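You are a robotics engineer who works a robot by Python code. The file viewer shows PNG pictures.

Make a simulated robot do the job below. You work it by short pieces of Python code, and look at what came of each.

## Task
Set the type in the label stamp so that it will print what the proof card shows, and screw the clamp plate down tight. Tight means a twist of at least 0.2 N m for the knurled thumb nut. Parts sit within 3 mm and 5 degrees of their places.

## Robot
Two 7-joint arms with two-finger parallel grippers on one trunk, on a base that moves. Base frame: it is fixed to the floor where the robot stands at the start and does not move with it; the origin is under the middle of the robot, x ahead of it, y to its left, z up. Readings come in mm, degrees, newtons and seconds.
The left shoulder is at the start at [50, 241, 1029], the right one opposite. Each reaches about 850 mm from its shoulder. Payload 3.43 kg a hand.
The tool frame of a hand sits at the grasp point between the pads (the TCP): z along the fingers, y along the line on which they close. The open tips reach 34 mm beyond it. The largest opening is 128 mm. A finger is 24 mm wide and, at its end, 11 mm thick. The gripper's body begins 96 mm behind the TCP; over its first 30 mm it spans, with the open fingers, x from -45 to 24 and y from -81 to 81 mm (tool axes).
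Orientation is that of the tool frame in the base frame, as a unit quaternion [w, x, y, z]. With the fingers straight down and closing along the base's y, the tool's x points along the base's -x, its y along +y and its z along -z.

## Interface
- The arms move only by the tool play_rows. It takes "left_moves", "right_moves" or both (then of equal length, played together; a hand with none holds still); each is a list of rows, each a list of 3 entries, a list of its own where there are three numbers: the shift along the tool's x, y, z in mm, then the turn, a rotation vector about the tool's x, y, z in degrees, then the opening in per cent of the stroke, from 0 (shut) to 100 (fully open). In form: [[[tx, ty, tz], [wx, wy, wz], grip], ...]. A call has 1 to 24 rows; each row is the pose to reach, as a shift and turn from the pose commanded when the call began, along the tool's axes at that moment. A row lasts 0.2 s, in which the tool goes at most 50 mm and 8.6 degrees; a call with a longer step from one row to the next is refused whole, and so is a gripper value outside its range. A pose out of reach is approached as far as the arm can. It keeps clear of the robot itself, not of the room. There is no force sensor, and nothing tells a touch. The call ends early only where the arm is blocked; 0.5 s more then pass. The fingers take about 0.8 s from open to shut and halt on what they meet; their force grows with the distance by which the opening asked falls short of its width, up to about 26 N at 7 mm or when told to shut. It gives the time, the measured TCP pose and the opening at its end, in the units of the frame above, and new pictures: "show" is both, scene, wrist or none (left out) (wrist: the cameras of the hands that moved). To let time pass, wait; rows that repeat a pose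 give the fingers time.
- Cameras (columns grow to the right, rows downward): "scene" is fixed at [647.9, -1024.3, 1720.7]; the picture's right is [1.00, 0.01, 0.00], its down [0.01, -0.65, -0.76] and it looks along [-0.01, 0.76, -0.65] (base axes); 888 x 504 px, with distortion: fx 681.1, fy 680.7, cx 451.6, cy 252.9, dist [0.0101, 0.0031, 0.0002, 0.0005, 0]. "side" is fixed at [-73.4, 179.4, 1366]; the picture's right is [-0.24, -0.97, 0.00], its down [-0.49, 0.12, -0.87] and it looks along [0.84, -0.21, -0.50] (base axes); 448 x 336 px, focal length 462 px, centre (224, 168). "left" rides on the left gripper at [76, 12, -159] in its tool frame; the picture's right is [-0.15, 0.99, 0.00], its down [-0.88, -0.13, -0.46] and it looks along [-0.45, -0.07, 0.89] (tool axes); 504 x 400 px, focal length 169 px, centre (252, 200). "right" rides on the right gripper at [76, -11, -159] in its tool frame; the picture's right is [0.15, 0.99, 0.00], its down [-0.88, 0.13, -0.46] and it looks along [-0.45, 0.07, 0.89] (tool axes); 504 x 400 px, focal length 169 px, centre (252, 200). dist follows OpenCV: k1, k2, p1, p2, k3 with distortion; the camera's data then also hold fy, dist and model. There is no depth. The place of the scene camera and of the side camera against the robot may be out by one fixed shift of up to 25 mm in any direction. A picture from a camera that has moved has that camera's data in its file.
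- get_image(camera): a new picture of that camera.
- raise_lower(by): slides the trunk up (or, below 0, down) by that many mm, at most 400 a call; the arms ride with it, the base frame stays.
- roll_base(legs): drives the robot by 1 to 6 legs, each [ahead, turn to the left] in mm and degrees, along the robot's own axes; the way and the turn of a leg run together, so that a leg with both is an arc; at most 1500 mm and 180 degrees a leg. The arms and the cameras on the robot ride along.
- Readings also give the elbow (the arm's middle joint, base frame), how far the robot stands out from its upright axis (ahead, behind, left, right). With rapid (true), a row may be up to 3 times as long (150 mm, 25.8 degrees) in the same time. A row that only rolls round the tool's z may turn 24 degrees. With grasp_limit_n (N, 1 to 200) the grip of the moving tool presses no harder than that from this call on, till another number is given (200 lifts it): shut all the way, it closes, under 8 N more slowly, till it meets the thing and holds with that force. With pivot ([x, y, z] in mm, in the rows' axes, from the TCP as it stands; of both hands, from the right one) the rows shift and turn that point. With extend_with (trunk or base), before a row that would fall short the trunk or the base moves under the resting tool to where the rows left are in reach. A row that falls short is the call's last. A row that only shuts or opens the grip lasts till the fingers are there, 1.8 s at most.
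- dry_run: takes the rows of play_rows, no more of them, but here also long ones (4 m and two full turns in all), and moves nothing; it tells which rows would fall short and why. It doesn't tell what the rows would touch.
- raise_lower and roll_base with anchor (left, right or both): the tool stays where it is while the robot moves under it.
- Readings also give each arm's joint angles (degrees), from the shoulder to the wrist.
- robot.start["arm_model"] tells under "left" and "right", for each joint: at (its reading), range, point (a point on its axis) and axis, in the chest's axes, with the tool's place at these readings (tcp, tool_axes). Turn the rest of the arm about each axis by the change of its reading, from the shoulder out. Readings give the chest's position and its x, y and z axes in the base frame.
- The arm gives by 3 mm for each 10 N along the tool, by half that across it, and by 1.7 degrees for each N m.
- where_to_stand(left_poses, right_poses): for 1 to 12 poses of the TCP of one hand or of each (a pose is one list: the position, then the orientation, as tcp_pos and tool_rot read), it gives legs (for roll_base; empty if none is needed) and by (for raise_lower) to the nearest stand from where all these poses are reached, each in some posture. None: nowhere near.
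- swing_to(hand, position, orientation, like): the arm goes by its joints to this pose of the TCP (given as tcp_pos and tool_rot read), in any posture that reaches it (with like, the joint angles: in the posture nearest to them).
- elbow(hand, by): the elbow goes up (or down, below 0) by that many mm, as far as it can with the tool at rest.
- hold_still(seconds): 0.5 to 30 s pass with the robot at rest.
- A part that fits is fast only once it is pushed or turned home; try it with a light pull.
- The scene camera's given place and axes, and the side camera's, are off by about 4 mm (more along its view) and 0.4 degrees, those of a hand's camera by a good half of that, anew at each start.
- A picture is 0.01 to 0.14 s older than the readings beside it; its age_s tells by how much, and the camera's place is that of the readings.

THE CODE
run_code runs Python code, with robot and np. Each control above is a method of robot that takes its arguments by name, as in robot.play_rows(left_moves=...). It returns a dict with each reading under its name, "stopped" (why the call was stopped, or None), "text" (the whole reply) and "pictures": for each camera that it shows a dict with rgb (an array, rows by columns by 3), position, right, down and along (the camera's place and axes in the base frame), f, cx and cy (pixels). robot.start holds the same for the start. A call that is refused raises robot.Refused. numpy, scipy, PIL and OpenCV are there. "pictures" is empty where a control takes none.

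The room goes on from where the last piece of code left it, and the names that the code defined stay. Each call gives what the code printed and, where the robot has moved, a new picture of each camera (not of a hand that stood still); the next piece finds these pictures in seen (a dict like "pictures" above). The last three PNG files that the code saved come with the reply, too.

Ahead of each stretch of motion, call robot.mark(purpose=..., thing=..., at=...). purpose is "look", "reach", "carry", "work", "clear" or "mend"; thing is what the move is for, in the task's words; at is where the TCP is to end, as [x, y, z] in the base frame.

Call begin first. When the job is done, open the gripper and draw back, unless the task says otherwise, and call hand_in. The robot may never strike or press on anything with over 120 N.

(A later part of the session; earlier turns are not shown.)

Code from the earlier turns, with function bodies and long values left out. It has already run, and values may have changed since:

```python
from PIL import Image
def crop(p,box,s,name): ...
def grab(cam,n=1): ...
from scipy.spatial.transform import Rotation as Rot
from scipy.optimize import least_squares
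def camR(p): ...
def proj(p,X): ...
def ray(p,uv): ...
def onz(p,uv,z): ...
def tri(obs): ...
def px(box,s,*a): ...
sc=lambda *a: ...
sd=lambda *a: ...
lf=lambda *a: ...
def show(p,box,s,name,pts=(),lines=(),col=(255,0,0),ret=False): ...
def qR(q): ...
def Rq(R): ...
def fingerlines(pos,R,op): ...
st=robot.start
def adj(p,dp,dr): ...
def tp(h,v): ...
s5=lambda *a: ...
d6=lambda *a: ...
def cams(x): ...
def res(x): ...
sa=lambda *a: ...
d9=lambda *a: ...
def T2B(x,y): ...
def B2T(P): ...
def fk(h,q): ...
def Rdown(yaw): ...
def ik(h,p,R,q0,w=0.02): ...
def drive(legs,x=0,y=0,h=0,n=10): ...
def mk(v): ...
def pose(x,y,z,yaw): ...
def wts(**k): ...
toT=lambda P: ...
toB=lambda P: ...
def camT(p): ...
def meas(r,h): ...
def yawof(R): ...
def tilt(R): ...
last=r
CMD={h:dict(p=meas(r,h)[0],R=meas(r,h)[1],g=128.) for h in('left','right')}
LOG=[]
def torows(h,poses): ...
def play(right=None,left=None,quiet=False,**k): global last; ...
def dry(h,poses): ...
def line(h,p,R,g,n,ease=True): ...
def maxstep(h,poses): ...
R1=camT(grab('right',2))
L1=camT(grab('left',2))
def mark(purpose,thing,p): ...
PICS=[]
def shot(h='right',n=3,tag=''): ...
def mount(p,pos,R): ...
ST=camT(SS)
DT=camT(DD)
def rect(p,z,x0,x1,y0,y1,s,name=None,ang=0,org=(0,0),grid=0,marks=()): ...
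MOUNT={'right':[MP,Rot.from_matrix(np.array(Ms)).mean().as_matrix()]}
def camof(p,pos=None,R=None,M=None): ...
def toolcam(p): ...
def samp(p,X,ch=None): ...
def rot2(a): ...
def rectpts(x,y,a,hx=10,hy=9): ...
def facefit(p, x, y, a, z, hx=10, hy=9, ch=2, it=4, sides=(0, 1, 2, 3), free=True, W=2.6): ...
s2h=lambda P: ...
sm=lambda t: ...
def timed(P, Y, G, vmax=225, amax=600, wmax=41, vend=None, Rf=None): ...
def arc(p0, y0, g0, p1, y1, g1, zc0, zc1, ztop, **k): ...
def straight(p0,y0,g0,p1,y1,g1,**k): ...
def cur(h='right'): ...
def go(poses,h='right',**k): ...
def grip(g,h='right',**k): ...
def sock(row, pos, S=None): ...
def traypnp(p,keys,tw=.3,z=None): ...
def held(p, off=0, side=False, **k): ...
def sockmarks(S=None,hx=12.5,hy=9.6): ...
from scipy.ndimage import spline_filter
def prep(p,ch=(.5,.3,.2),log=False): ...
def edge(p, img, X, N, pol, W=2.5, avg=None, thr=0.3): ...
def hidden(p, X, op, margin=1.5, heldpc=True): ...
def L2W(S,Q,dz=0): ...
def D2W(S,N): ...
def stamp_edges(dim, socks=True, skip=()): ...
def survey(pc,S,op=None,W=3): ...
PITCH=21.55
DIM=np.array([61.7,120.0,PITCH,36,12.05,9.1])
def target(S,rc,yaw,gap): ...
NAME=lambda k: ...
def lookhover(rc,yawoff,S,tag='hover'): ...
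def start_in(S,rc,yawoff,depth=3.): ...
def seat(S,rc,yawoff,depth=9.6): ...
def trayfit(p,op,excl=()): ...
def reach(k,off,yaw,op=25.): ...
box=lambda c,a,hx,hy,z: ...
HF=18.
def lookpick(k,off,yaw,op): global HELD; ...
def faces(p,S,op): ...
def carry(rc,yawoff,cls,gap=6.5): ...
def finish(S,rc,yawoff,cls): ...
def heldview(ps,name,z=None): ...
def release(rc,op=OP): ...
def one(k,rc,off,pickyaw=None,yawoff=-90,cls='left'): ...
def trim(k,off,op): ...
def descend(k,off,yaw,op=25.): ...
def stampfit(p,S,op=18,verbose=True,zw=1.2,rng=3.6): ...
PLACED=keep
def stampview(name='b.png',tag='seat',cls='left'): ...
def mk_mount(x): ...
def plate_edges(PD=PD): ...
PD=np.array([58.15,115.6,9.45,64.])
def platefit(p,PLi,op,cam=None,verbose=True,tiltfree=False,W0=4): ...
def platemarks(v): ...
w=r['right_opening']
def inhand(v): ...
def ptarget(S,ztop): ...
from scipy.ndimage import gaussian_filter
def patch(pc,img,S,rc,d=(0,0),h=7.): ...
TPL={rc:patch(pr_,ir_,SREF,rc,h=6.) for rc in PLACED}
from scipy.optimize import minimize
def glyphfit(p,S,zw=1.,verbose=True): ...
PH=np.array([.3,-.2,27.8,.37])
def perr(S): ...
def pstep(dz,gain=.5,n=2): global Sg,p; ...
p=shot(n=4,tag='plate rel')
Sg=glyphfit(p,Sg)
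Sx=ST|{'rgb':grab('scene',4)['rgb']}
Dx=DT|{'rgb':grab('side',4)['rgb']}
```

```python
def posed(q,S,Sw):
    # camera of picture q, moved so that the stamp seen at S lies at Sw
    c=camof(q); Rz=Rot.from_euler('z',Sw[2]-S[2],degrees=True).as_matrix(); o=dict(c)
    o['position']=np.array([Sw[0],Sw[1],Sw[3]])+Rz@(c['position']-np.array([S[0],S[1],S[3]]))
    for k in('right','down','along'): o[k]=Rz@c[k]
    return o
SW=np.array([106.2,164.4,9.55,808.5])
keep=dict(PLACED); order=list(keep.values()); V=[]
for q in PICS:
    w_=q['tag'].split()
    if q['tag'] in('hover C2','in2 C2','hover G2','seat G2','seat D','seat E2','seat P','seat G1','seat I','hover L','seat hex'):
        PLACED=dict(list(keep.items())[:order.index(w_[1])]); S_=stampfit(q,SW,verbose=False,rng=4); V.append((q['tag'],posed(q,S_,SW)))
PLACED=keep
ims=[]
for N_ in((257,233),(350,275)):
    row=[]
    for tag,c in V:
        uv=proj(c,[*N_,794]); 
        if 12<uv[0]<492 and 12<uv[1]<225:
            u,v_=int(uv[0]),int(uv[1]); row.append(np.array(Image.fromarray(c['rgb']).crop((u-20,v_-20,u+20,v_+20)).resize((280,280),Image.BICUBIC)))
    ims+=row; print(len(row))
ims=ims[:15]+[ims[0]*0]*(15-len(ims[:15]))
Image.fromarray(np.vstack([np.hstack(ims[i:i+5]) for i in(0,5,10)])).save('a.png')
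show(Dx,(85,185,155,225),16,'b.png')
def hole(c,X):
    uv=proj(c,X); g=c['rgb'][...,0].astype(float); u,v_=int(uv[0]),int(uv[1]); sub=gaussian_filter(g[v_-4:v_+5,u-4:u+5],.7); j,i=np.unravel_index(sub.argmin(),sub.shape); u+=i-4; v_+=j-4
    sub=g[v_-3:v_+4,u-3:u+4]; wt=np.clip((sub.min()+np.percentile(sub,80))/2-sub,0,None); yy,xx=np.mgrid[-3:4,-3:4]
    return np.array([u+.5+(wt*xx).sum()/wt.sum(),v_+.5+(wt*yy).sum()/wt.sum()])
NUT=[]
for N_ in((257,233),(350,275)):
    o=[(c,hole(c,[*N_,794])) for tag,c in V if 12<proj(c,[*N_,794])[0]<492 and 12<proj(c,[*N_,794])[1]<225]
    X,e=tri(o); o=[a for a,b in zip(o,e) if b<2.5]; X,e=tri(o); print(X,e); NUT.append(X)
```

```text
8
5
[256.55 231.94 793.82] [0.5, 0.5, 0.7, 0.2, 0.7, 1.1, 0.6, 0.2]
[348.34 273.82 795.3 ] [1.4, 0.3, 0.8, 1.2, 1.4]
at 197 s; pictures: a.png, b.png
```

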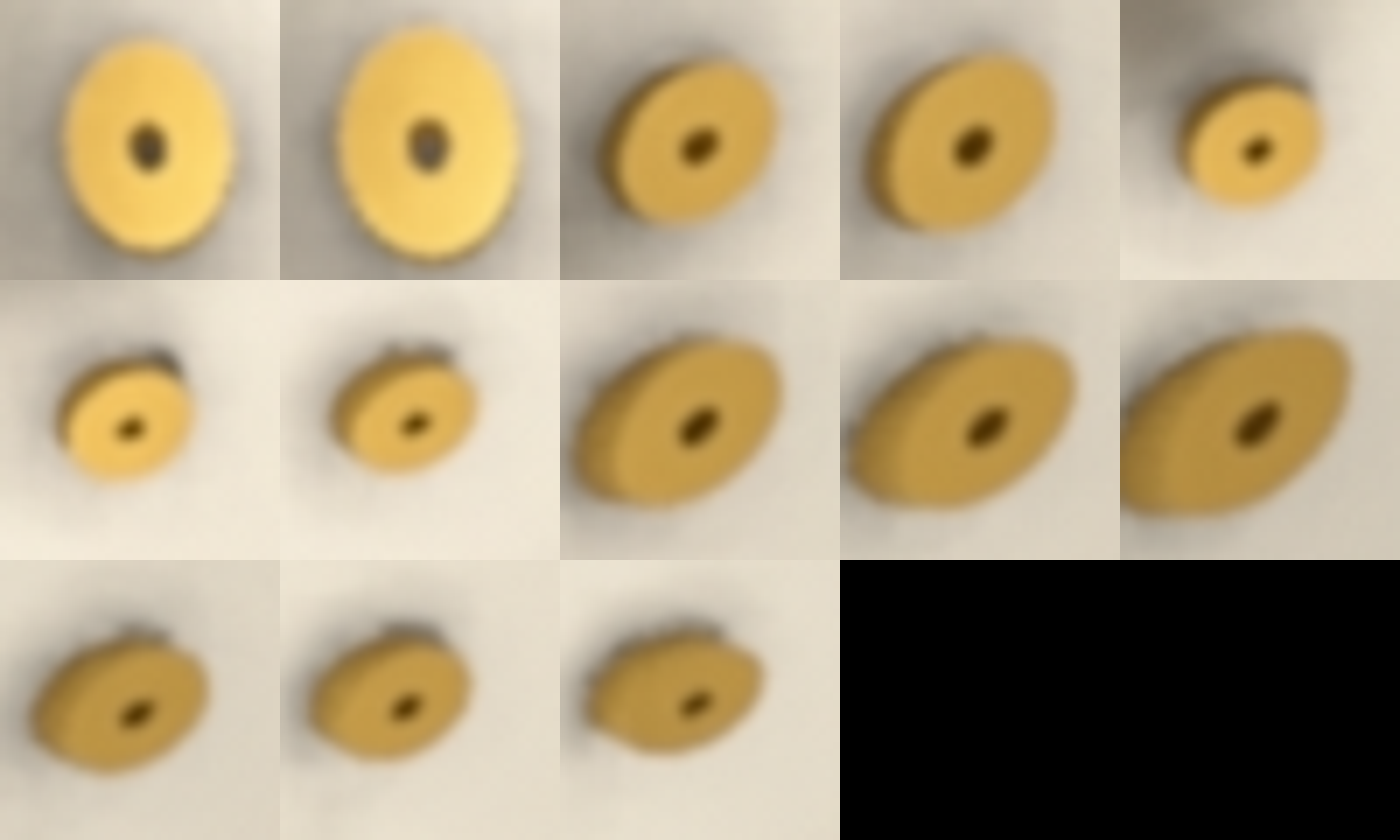

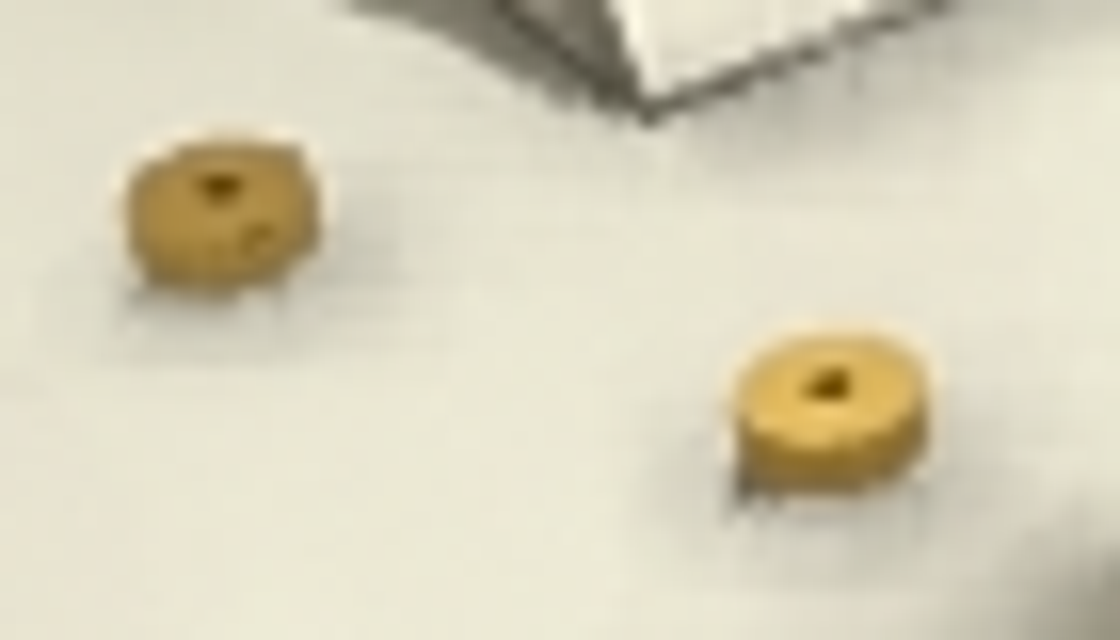

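```python
Lp=shot('left',n=6,tag='left park'); Rp=shot('right',n=6,tag='right plate')
crop(Rp,(100,215,410,325),4.5,'a.png'); crop(Lp,(100,220,410,340),4.5,'b.png')
Ms=[mount(robot.start['pictures']['left'],np.array(st['left_tcp_pos']),qR(st['left_tool_rot'])),mount(L1,np.array([170.96,308.54,1076.3]),Rdown(0)),mount(Lp,*Lp['meas'])]
print([m[0] for m in Ms]); ML0=[np.array([76.3,11.8,-159.3]),Rot.from_matrix(np.array([m[1] for m in Ms])).mean().as_matrix()]; print(ML0[1].round(4))
print([ (l[2]-l[1]['p']).round(1) for l in LOG if l[0]=='left'], Lp['meas'][0]-CMD['left']['p'], np.mean([l[2]-l[1]['p'] for l in LOG if l[0]=='right'],0))
```

```text
[array([  77.78,   12.56, -158.2 ]), array([  75.81,   11.94, -158.6 ]), array([  75.05,   11.92, -160.1 ])]
[[-0.15  0.99  0.  ]
 [-0.88 -0.13 -0.46]
 [-0.45 -0.07  0.89]]
[array([ 0.1, -0.3,  0.4])] [ 0.2  -0.64  1.4 ] [0.39 0.17 0.04]
at 197 s; pictures: a.png, b.png
```

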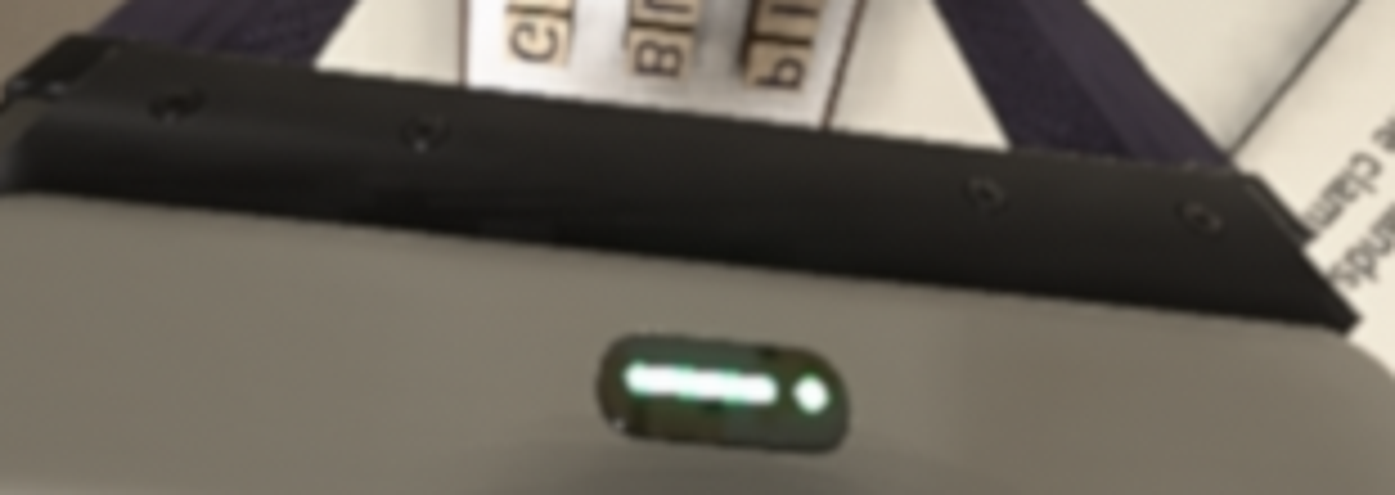

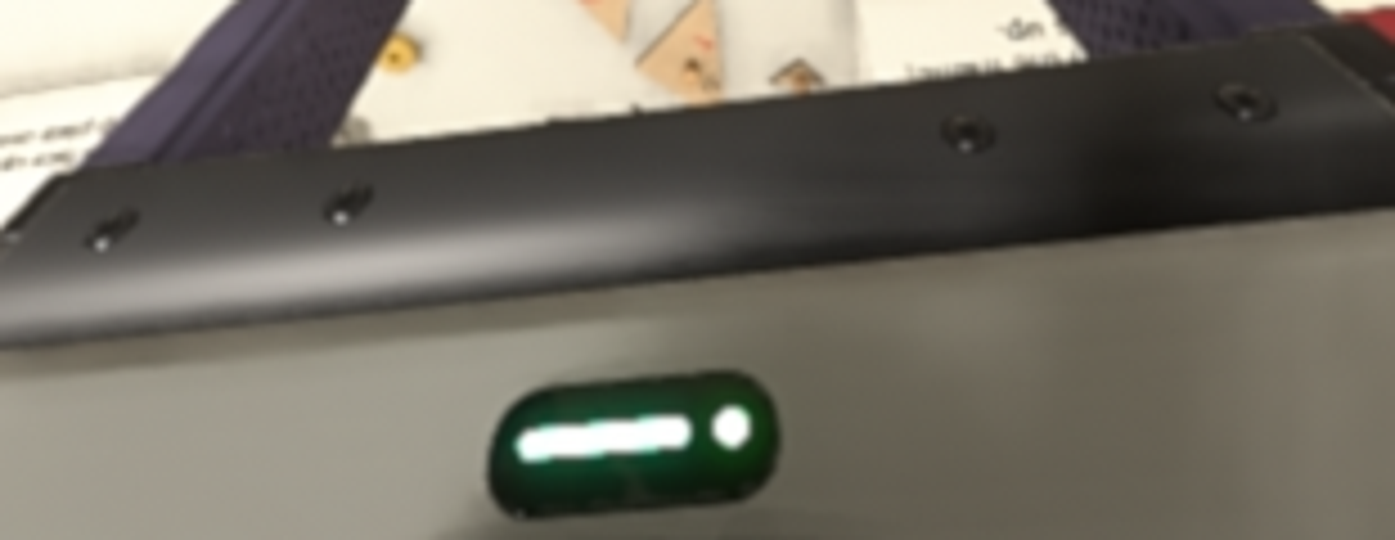

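```python
ur=[px((100,215),4.5,*a) for a in[(177,104),(424,133),(985,192),(1198,217),(812,394),(701,383)]]
ul=[px((100,220),4.5,*a) for a in[(112,229),(348,204),(968,134),(1246,103),(732,427),(604,438)]]
tr_=toolcam(Rp); P3=[]
for u in ur:
    d=ray(tr_,u); P3.append(tr_['position']+d*(24-tr_['position'][0])/d[0])
P3=np.array(P3); print(P3)
def ml(x): return [ML0[0]+x[:3],ML0[1]@Rot.from_rotvec(np.radians(x[3:6])).as_matrix().T]
s=least_squares(lambda x:np.r_[((proj(camof(Lp,np.zeros(3),np.eye(3),ml(x)),P3)-np.array(ul))/np.array([.4]*4+[1]*2)[:,None]).ravel(),x[3:]/.25],np.zeros(6)); print(s.x,s.fun)
MOUNT['left']=ml(s.x); print(MOUNT['left'][0])
show(toolcam(Lp),(150,150,360,250),7,'a.png',lines=fingerlines((0,0,0),np.eye(3),128))
show(toolcam(R1|{'hand':'right'}),(150,150,360,250),7,'b.png',lines=fingerlines((0,0,0),np.eye(3),128))
NUT=[np.array([256.6,232,794.]),np.array([349.2,274,794.])]
for y in(-90,-135,-45): print('R nut1',y,dry('right',[(CMD['right']['p']+[0,0,40],CMD['right']['R'],128),(np.r_[NUT[0][:2],870],Rdown(y),40),(np.r_[NUT[0][:2],821],Rdown(y),40)]))
for y in(0,45,90): print('L nut2',y,dry('left',[(np.r_[NUT[1][:2],870],Rdown(y),40),(np.r_[NUT[1][:2],821],Rdown(y),40)]))
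```

```text
[[  24.    -52.74 -107.73]
 [  24.    -29.23 -107.89]
 [  24.     28.09 -107.3 ]
 [  24.     51.4  -107.45]
 [  24.      6.2  -130.39]
 [  24.     -2.2  -130.34]]
[-0.93 -1.16  0.85  0.28  0.08  0.24] [ 0.04 -0.48 -0.88  0.15  0.43 -0.86 -0.89  0.55  1.34  0.67  0.97  0.39  1.13  0.33  0.95]
[  75.37   10.64 -158.45]
R nut1 -90 right hand would fall short: row 2 (row 2: the arm would meet the robot's body; short by 6.0 mm and 0.0 degrees; another posture of the arm reaches the last pose; with extend_with the robot looks for a place from which the rows are in reach)
R nut1 -135 right hand would fall short: row 2 (row 2: the arm would meet the robot's body; short by 6.0 mm and 2.0 degrees; another posture of the arm reaches the last pose; with extend_with the robot looks for a place from which the rows are in reach)
R nut1 -45 every row is in reach
L nut2 0 left hand would fall short: row 1 (row 1: joint 4 at its end (1 is at the shoulder); short by 6.0 mm and 0.0 degrees; another posture of the arm reaches the last pose; with extend_with the robot looks for a place from which the rows are in reach)
L nut2 45 left hand would fall short: row 1 (row 1: joint 4 at its end (1 is at the shoulder); short by 6.0 mm and 1.0 degrees; another posture of the arm reaches the last pose; with extend_with the robot looks for a place from which the rows are in reach)
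L nut2 90 left hand would fall short: row 1 (row 1: the arm is stretched; short by 7.0 mm and 2.0 degrees; another posture of the arm reaches the last pose; with extend_with the robot looks for a place from which the rows are in reach)
at 197 s; pictures: scene, side, a.png, b.png
```

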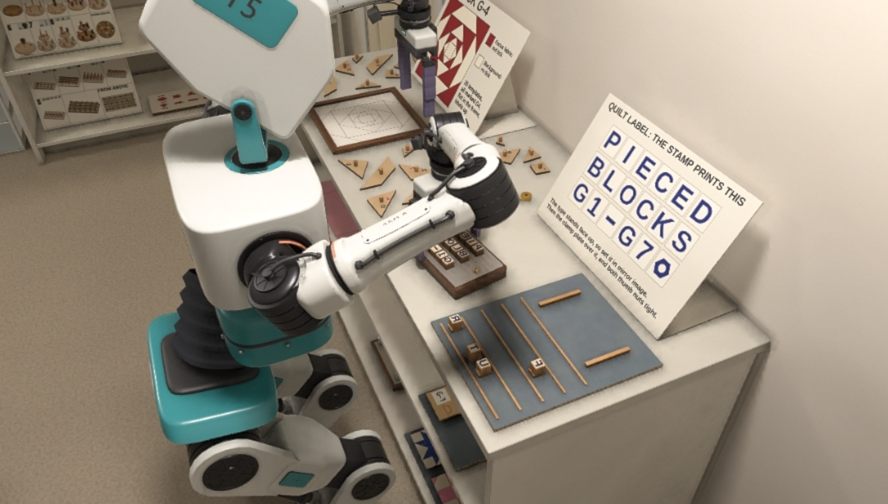

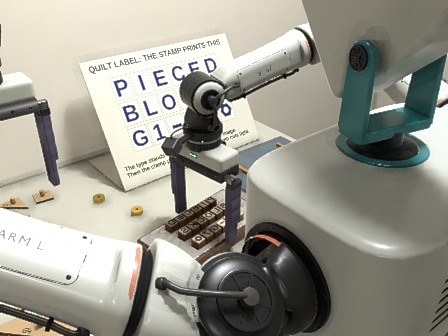

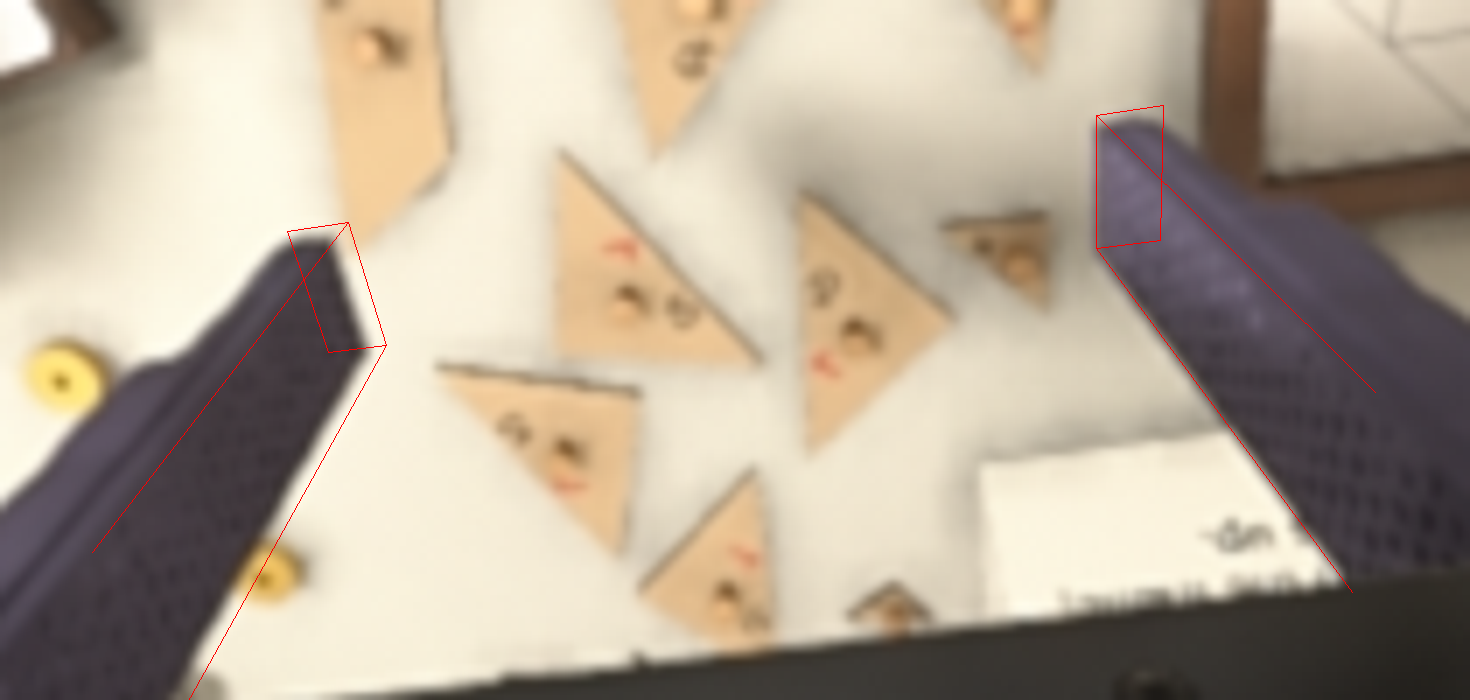

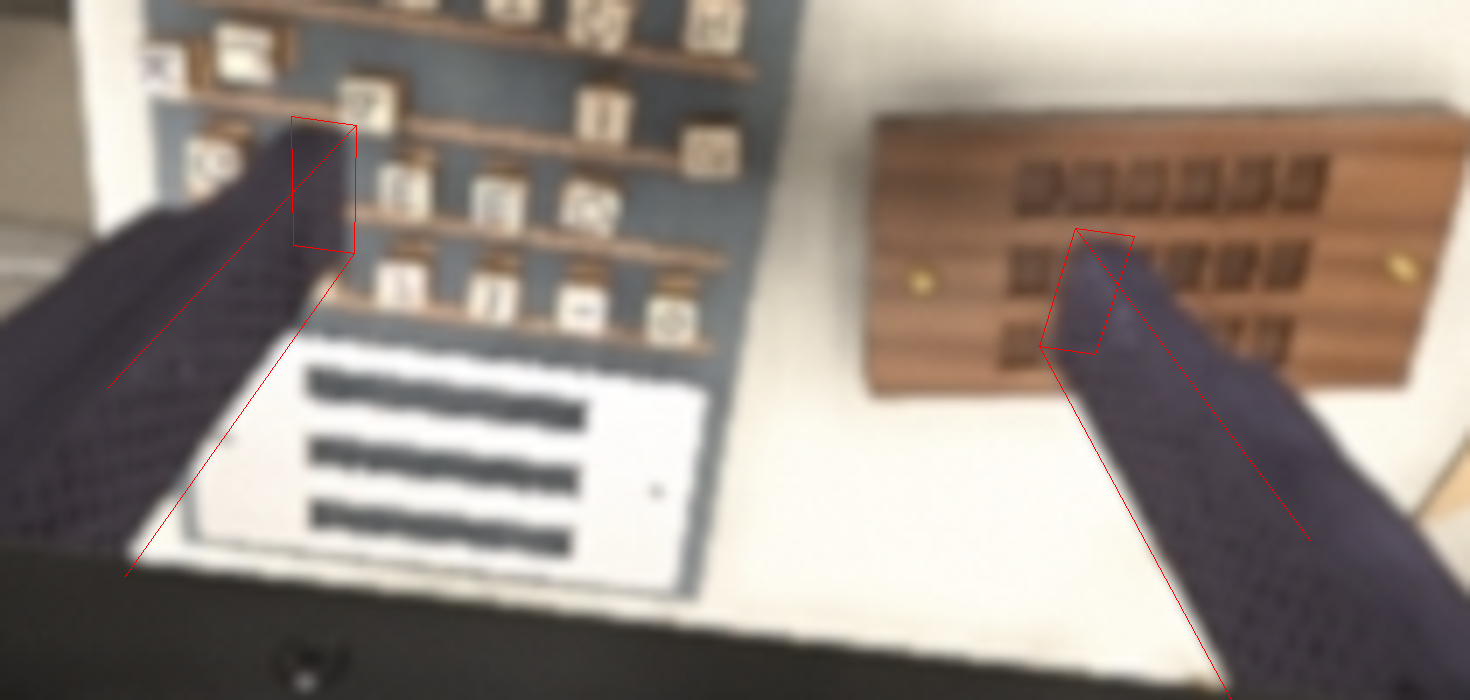

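```python
ZTAB=784.3; ZN=ZTAB+3+34
def stud(S,sg): return S[:2]+rot2(S[2])@np.array([0,100.*sg])
for y in(-45,-20,0,20):
    P=arc(*cur(),(*NUT[0][:2],ZN+22),y,38,872,858,878,vend=400)
    print(y,len(P),dry('right',P+[(np.r_[NUT[0][:2],ZN],Rdown(y),38)]))
c=stud(SW,-1); print(c,stud(SW,1))
print(dry('right',[(np.r_[c,880],Rdown(-20),38)]+[(np.r_[c,855],Rdown(y),38) for y in(20,55,-30,-100,-180,-250)]))
print(last['text'])
```

```text
-45 8 every row is in reach
-20 11 every row is in reach
0 13 every row is in reach
20 16 every row is in reach
[122.79  65.79] [ 89.61 263.01]
every row is in reach
time: 197.2
left_tcp_pos: [563.2, 371.7, 1001.4]
left_tool_rot: [0.0, -0.213, 0.977, 0.0]
left_opening: 127.9
left_joint angles: [125.5, 51.0, -103.3, 85.2, -69.0, 106.4, -145.3]
left_elbow: [279.9, 401.5, 1144.3]
right_tcp_pos: [636.1, 59.5, 842.1]
right_tool_rot: [-0.002, 0.472, 0.881, 0.0]
right_opening: 125.5
right_joint angles: [114.1, 9.9, -108.1, 96.1, -66.9, 74.8, -19.7]
right_elbow: [688.0, -229.4, 1147.9]
right joints allow a turn about the tool's z of: [230.0, -150.0]
trunk travel left (down, up): [-200.0, 201.0]
robot x, y, heading: [267.2, -114.8, 24.9]
stands out: [517.0, 280.0, 536.0, 334.0]
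chest position: [269.2, -117.7, 1028.2]
chest axes: [[0.9092, 0.4163, 0.0], [-0.4163, 0.9092, 0.0], [0.0, 0.0, 1.0]]
at 197 s; pictures: scene, side
```

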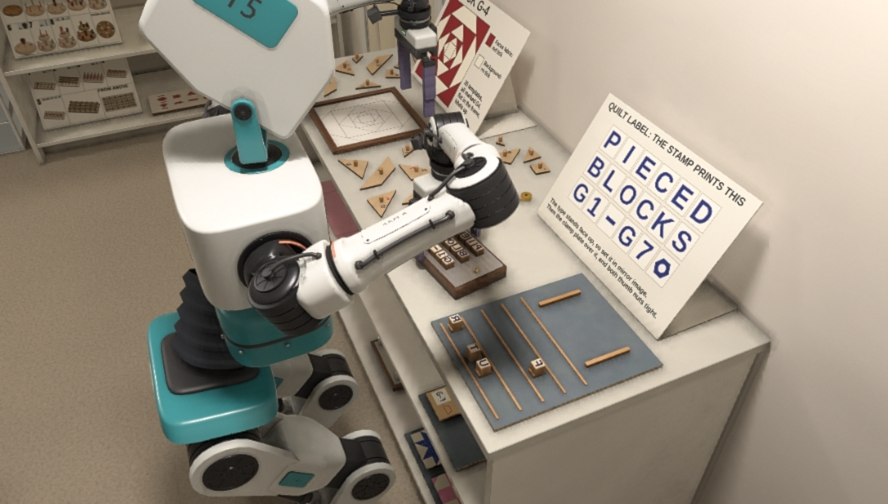

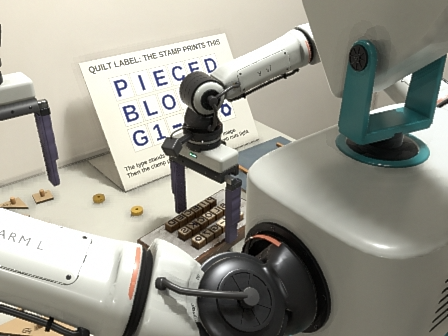

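```python
def nutfit(p,X,cam=None,r0=12.,verbose=True):
    # circle of the nut's top face (blue channel is low on brass) and its hole, at height X[2]
    pc=camof(p) if cam is None else cam; rgb=p['rgb'].astype(np.float32); img=spline_filter(rgb[...,0]-rgb[...,2],3)/1.; X=np.array(X,float)
    H=onz(pc,hole(pc,X),X[2]); v=np.array([H[0],H[1],r0]); a=np.linspace(0,2*np.pi,48,endpoint=False); N=np.c_[np.cos(a),np.sin(a),0*a]
    for it in range(3):
        Q=np.r_[v[:2],X[2]]+N*v[2]; d,m=edge(pc,img,Q,N,-1,W=2.2); ins=((pc['position']-Q)*N).sum(1); ok=(m>3)&(ins<5)
        s=least_squares(lambda u:np.r_[(np.linalg.norm((Q+N*d[:,None])[ok,:2]-u[:2],axis=1)-u[2])/.2,(u[2]-r0)/.15],v,loss='soft_l1'); v=s.x
    if verbose: print('nut hole',H[:2],'rim',v,ok.sum(),'mad %.2f'%(np.median(np.abs(s.fun))*.2))
    return H,v
mark('reach','thumb nut',(*NUT[0][:2],ZN))
go(arc(*cur(),(*NUT[0][:2],ZN+22),-20,38,872,858,878,vend=400))
p=shot(tag='over nut1'); H,v=nutfit(p,NUT[0]); crop(p,(150,0,400,240),4.5,'a.png')
try: S=glyphfit(p,SW)
except Exception as e: print(e)
```

```text
t199.8 right cmd [256.6 232.  843.3] -20.0 err [0.37 0.64 1.5 ] [-0.21  0.09  0.1 ] open 38.1 q [ 100  -18 -103   30  -72   90 -114]
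nut hole [256.99 232.31] rim [256.95 232.35  12.74] 28 mad 0.09
glyphs [106.56 164.32   9.62 807.12] 12 mad 0.07
at 200 s; pictures: scene, right, side, a.png
```

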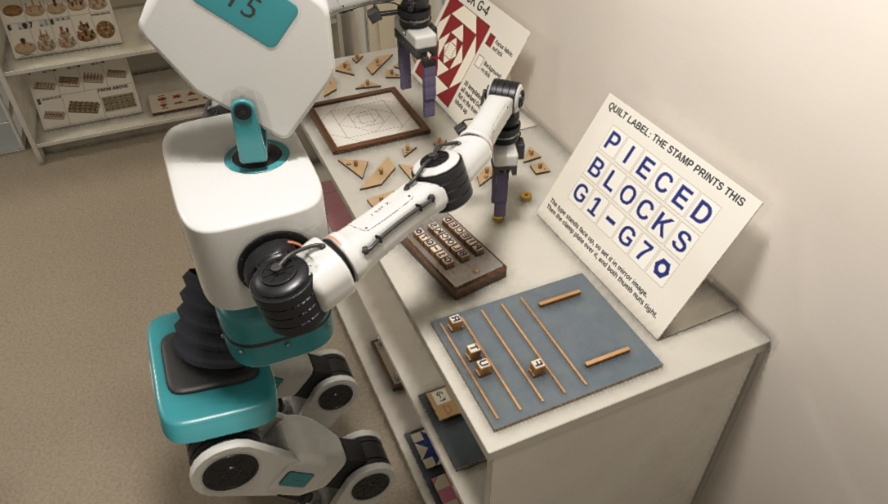

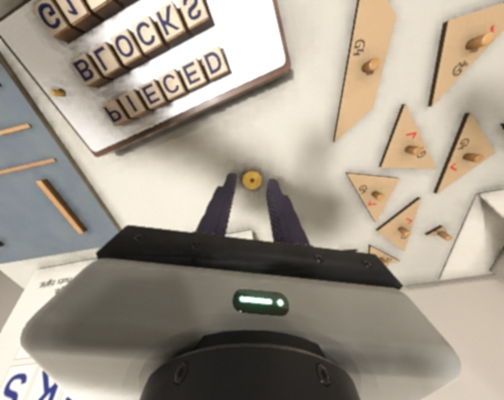

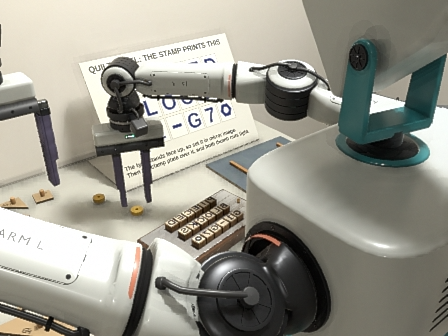

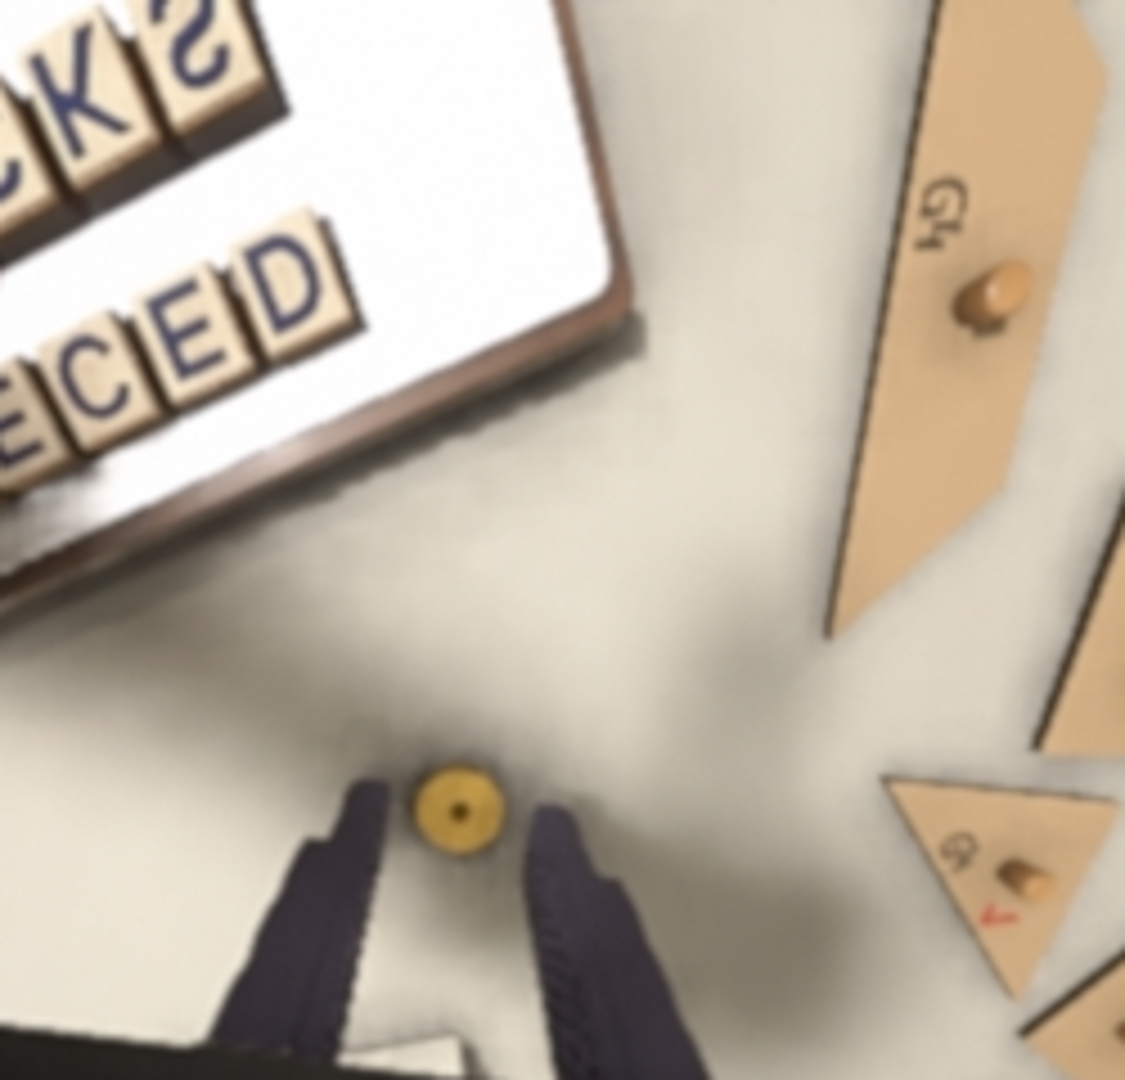

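```python
H,v=nutfit(p,[*NUT[0][:2],794+S[3]-SW[3]],r0=12.9)
go(straight(*cur(),np.r_[v[:2],ZN-.8],-20,38,vmax=80,amax=250))
p=shot(tag='at nut1'); S=glyphfit(p,SW); zt=794+S[3]-SW[3]; H,v=nutfit(p,[*NUT[0][:2],zt],r0=12.9)
c=CMD['right']; NH=c['R'].T@(np.r_[(H[:2]+v[:2])/2,zt]-c['p']); print('in tool',NH,'tip over table',c['p'][2]-34-(zt-9.7))
assert abs(NH[0])<1.6 and abs(NH[1])<3 and 25<NH[2]<29.5
r=grip(0); p=shot(tag='nut1 held'); H,v=nutfit(p,[*NUT[0][:2],zt],r0=12.9); print(c['R'].T@(H-c['p']))
heldview(PICS[-2:],'a.png',NH[2])
```

```text
nut hole [257.5  232.21] rim [257.39 232.26  12.87] 28 mad 0.10
t200.7 right cmd [257.39 232.26 820.5 ] -20.0 err [0.52 0.29 0.2 ] [-0.15 -0.06 -0.01] open 38.1 q [  97  -17 -104   31  -73   88 -113]
glyphs [106.76 164.05   9.76 807.84] 10 mad 0.08
nut hole [257.37 231.96] rim [257.46 232.42  12.98] 28 mad 0.04
in tool [-0.04 -0.06 27.16] tip over table 2.8587392489775993
t201.5 right cmd [257.39 232.26 820.5 ] -20.0 err [0.74 0.29 0.4 ] [-0.15 -0.06 -0.01] open 23.3 q [  97  -17 -104   31  -73   88 -113]
nut hole [257.32 231.61] rim [258.04 231.68  12.13] 28 mad 0.24
[-0.15 -0.64 27.16]
at 202 s; pictures: scene, right, side, a.png
```

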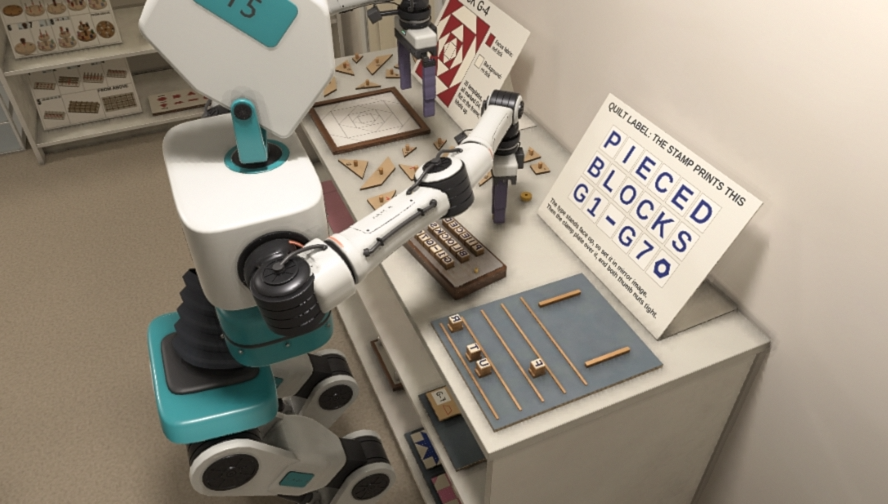

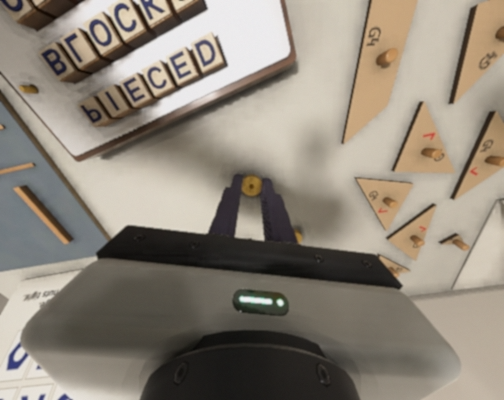

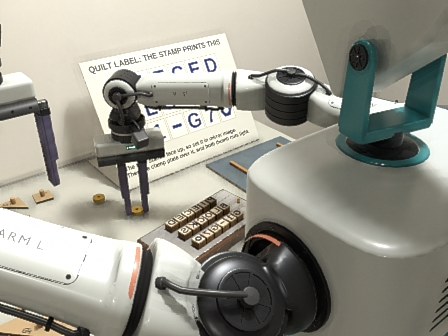

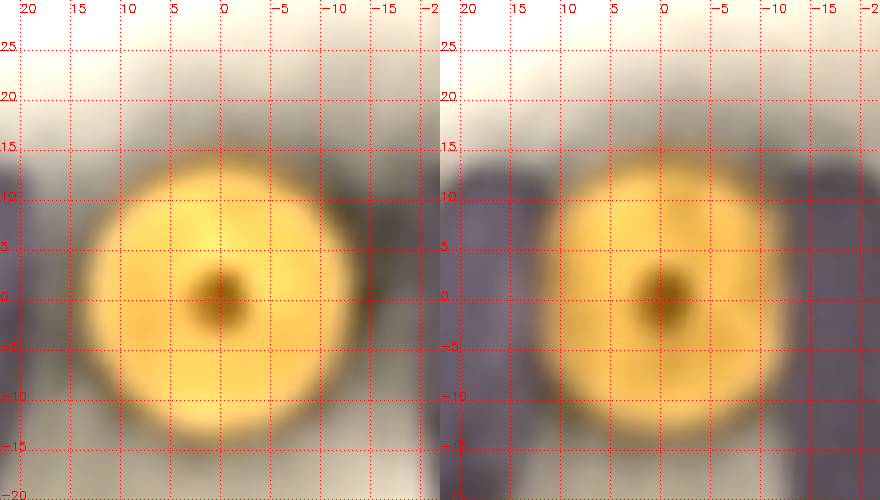

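```python
NH=np.array([-.1,-.4,27.2]); NHT=9.7; STUDH=12.7
def ntarget(S,sg,yaw,gap,R=None):
    R=Rdown(yaw) if R is None else R
    return np.r_[stud(S,sg),S[3]+STUDH+gap+NHT]-R@NH
t=ntarget(SW,-1,48,4)
mark('carry','thumb nut',t-[0,0,6])
P=arc(*cur(),t,48,0,845,870,880,vend=300); print(len(P),dry('right',P)); go(P)
p=shot(n=4,tag='hover nut1'); S=glyphfit(p,SW); c=CMD['right']; print(ntarget(S,-1,48,0)-c['p'],last['text'].split('\n')[9])
im=show(camof(p),(190,120,330,240),9,None,ret=True,lines=[[np.r_[stud(S,-1),S[3]+3],np.r_[stud(S,-1),S[3]+STUDH]]]); im.save('a.png')
Sx=ST|{'rgb':grab('scene',4)['rgb']}; show(Sx,(450,235,505,290),16,'c.png')
Dx=DT|{'rgb':grab('side',4)['rgb']}; show(Dx,(210,175,265,225),16,'b.png')
```

```text
12 every row is in reach
t204.3 right cmd [122.43  65.98 862.1 ] 48.0 err [-1.51  0.41  0.3 ] [0.   0.   0.15] open 23.3 q [ 107   29  -98  104  -75   87 -154]
glyphs [108.89 164.97   9.32 807.99] 6 mad 0.13
[ 2.3   0.51 -4.51] right_joint angles: [107.2, 28.9, -97.7, 104.3, -75.3, 87.1, -154.2]
at 204 s; pictures: scene, right, side, a.png, c.png, b.png
```

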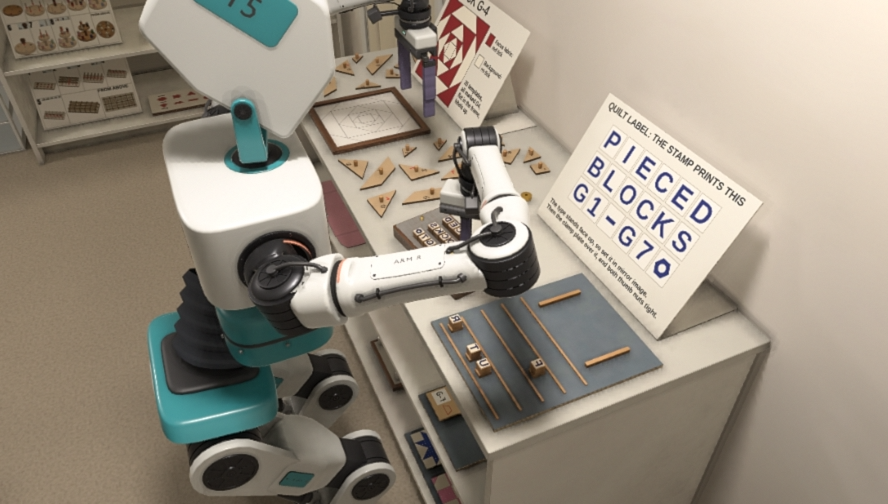

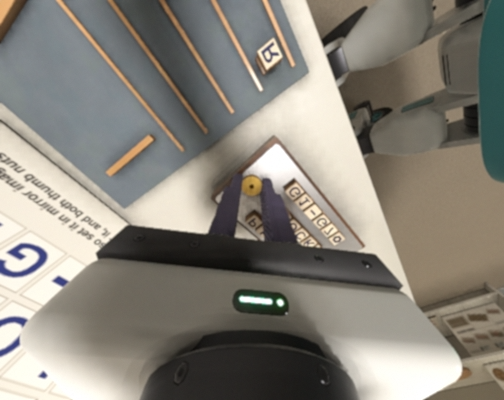

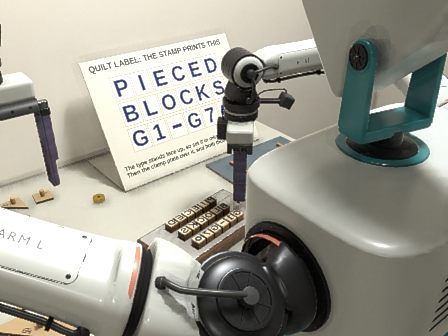

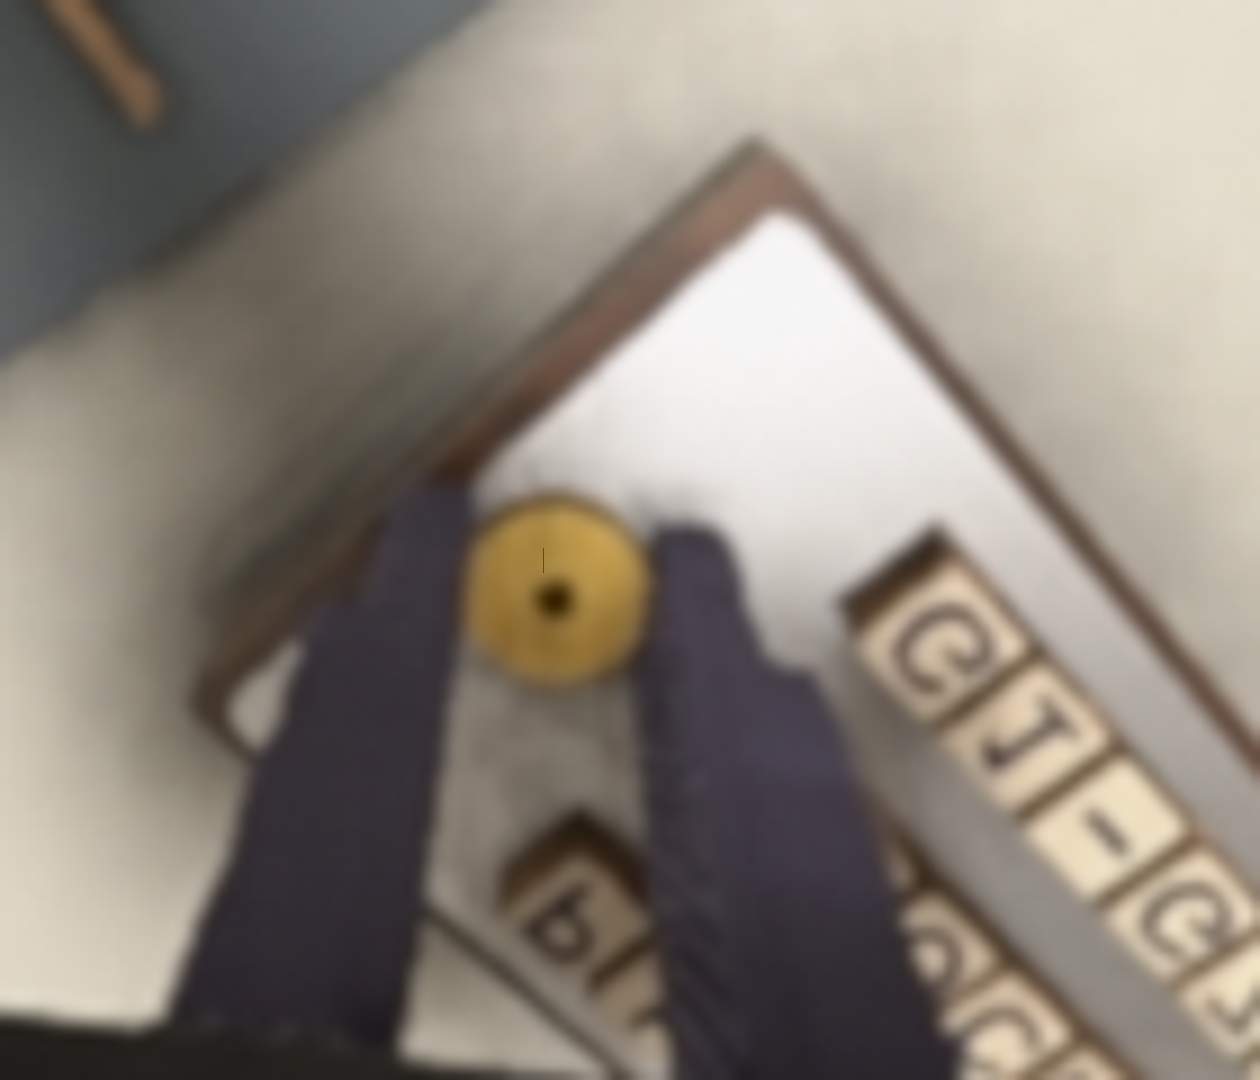

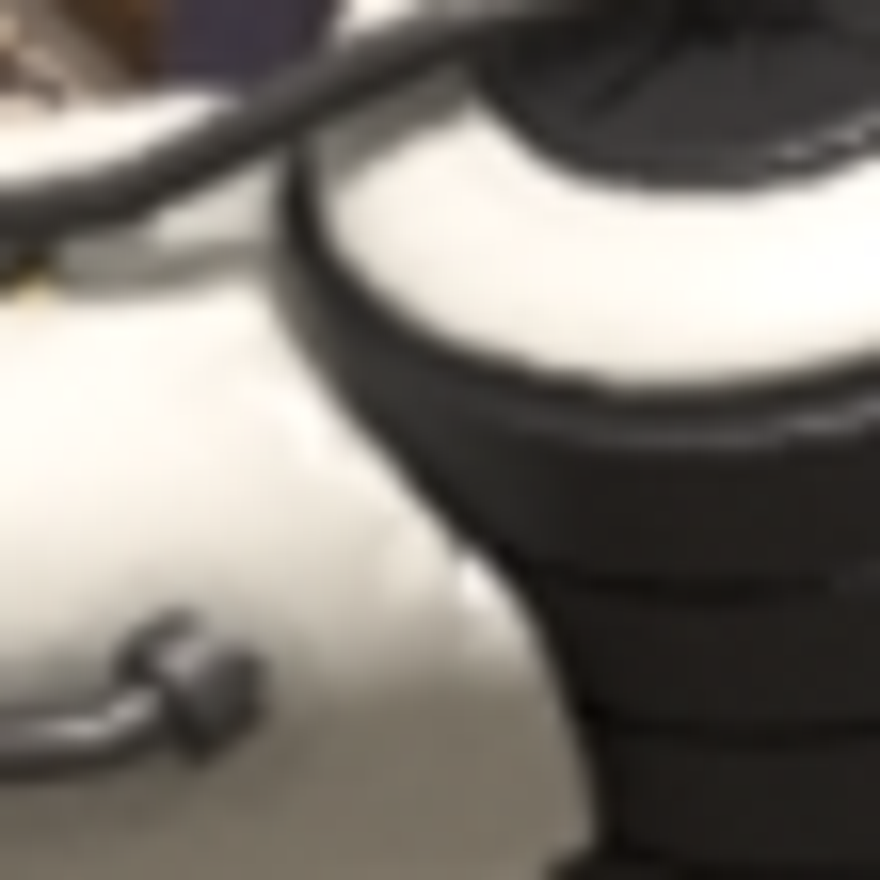

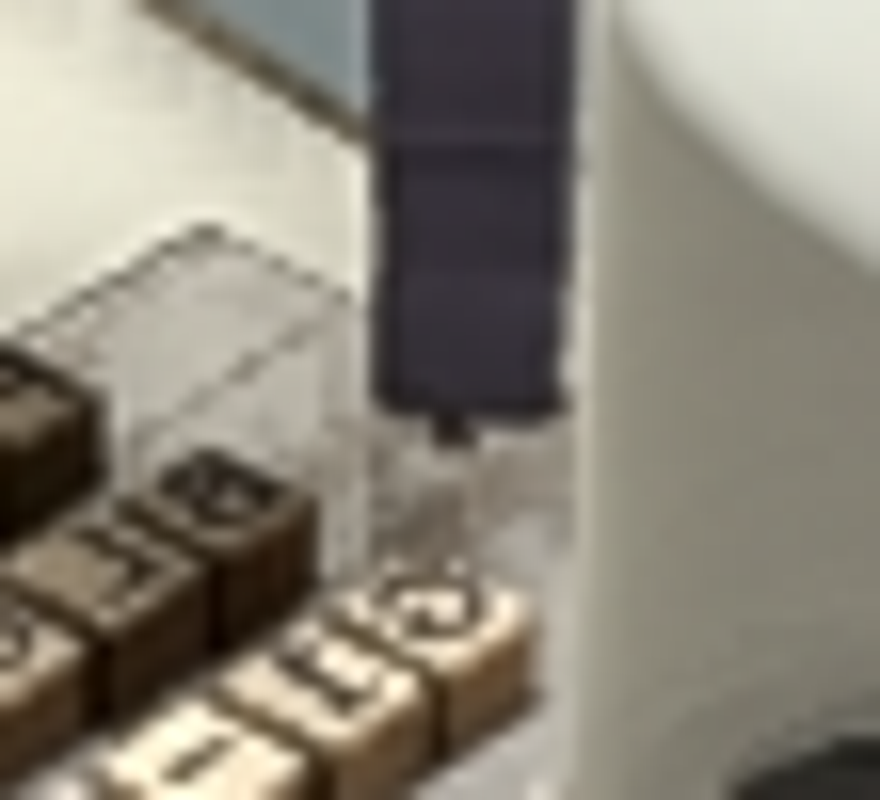

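```python
def glyphobs(p,S,op):
    pc=camof(p); img=prep(pc,log=True); obs={}
    for rc in PLACED:
        if PLACED[rc] in('I','-'): continue
        X=np.c_[rectpts(*sock(*rc,S),S[2],6,6),np.full(4,S[3]+HF)]
        if hidden(pc,X,op,margin=0).any(): continue
        f=lambda d:-patch(pc,img,S,rc,d,6.)@TPL[rc]
        d0=min(((a,b) for a in(-3,-1.5,0,1.5,3) for b in(-3,-1.5,0,1.5,3)),key=f); m=minimize(f,np.array(d0)+.01,method='Nelder-Mead',options=dict(xatol=.02,fatol=1e-4,initial_simplex=np.array(d0)+np.array([[0,0],[.5,0],[0,.5]])))
        if -m.fun>.75: obs[rc]=proj(pc,L2W(S,np.array([36*(2-rc[0]),PITCH*(rc[1]-3.5)])+m.x,HF))[0]
    return obs
POFF=np.array([0,0,0,3.])
def outer(hx,hy,k0):
    E=[]
    for n,h,l,m,k in[((1,0),hx,hy-8,40,0),((-1,0),hx,hy-8,40,1),((0,1),hy,hx-8,24,2),((0,-1),hy,hx-8,24,3)]:
        n=np.array(n,float); t=np.array([-n[1],n[0]])
        for s_ in np.linspace(-l,l,m): E.append([*(n*h+s_*t),*n,k+k0])
    return np.array(E)
def fullfit(p,S,op,verbose=True,zw=1.,freeplate=False):
    pc=camof(p); img=prep(pc,(0,.3,.7)); S=np.array(S,float); z0=S[3]; obs=glyphobs(p,S,op); cam=pc['position']
    g=lambda v:[(onz(pc,uv,v[3]+HF)[:2]-sock(*rc,v))/.15 for rc,uv in obs.items()]
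    if len(obs)>=3: S=least_squares(lambda v:np.concatenate(g(v)+[[(v[3]-z0)/zw,(v[2]-S[2])/.5]]),S,loss='soft_l1').x
    Ep=outer(PD[0],PD[1]+.3,0); Es=outer(DIM[0],DIM[1],4); po=POFF.copy()
    PV=lambda v,o:np.r_[v[:2]+rot2(v[2])@o[:2],v[2]+o[2],v[3]+o[3]]
    for W in(2.2,1.6):
        O=[]
        for E,v,pol in((Ep,PV(S,po),-1),(Es,S,1)):
            X=L2W(v,E[:,:2]); N=D2W(v,E[:,2:4]); d,m=edge(pc,img,X,N,pol,W=W,avg=np.cross([0,0,1],N)*1.5); ins=((cam-X)*N).sum(1)
            ok=(m>8)&~hidden(pc,X,op)
            if pol==1: ok&=ins<-3
            for dz in(6,12,18):
                Q=X+(cam-X)*(dz/(cam[2]-S[3])); Lc=(Q[:,:2]-S[:2])@rot2(S[2]); ok&=~((np.abs(Lc[:,0])<48)&(np.abs(Lc[:,1])<66))
            O.append((E[ok],proj(pc,X+N*d[:,None])[ok]))
        def rr(x):
            v=x[:4]; o=x[4:] if freeplate else po; r=g(v)+[[(v[3]-z0)/zw]]
            for (E,uv),u in zip(O,(PV(v,o),v)): r.append((((onz(pc,uv,u[3])[:,:2]-u[:2])@rot2(u[2])-E[:,:2])*E[:,2:4]).sum(1)/.7)
            if freeplate: r.append([(o[3]-3)/1.])
            return np.concatenate(r)
        s=least_squares(rr,np.r_[S,po] if freeplate else S,loss='soft_l1'); S=s.x[:4]
        if freeplate: po=s.x[4:]
    if verbose: print('fit',S,po if freeplate else '',len(obs),[int(sum((E[:,4]==k).sum() for E,_ in O)) for k in range(8)],'mad %.2f'%np.median(np.abs(s.fun)))
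    return S
for q in PICS:
    if q['tag'] in('plate rel','over nut1','at nut1'): fullfit(q,SW,126 if 'plate' in q['tag'] else 38,freeplate=True)
S=fullfit(p,S,24); print(stud(S,-1),ntarget(S,-1,48,0)-c['p'])
# stud tips seen nearly from above
ims=[]
for tag,cm in V:
    if tag in('hover L','hover G2','seat E2','seat I','hover C2'):
        for sg in(-1,1):
            X=np.r_[stud(SW,sg),SW[3]+STUDH]
            if 10<proj(cm,X)[1]<230 and np.linalg.norm(cm['position'][:2]-X[:2])<110:
                ims.append(rect(cm,X[2],-8,8,-8,8,16,ang=SW[2],org=X[:2],grid=4)); print(tag,sg,((cm['position']-X)[:2]@rot2(SW[2])))
Image.fromarray(np.hstack(ims)).save('a.png')
```

```text
fit [105.99 163.89   9.77 809.05] [-0.04  0.28 -0.25  2.45] 16 [35, 35, 24, 0, 26, 30, 24, 0] mad 0.23
fit [106.42 164.17   9.58 806.6 ] [-0.45  0.83 -0.13  2.36] 10 [40, 4, 9, 23, 0, 4, 9, 23] mad 0.23
fit [106.64 163.91   9.82 807.57] [-0.54  0.86 -0.23  2.23] 8 [40, 0, 6, 16, 0, 0, 6, 16] mad 0.27
fit [108.8  165.43   9.27 807.46]  6 [8, 40, 0, 12, 8, 40, 0, 0] mad 0.24
[124.91  66.74] [ 2.12  0.95 -5.04]
seat I 1 [ 24.58 -59.01]
seat E2 1 [24.42 10.83]
hover L -1 [-77.3   56.07]
hover G2 1 [ 40.16 -77.33]
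at 204 s; pictures: a.png
```

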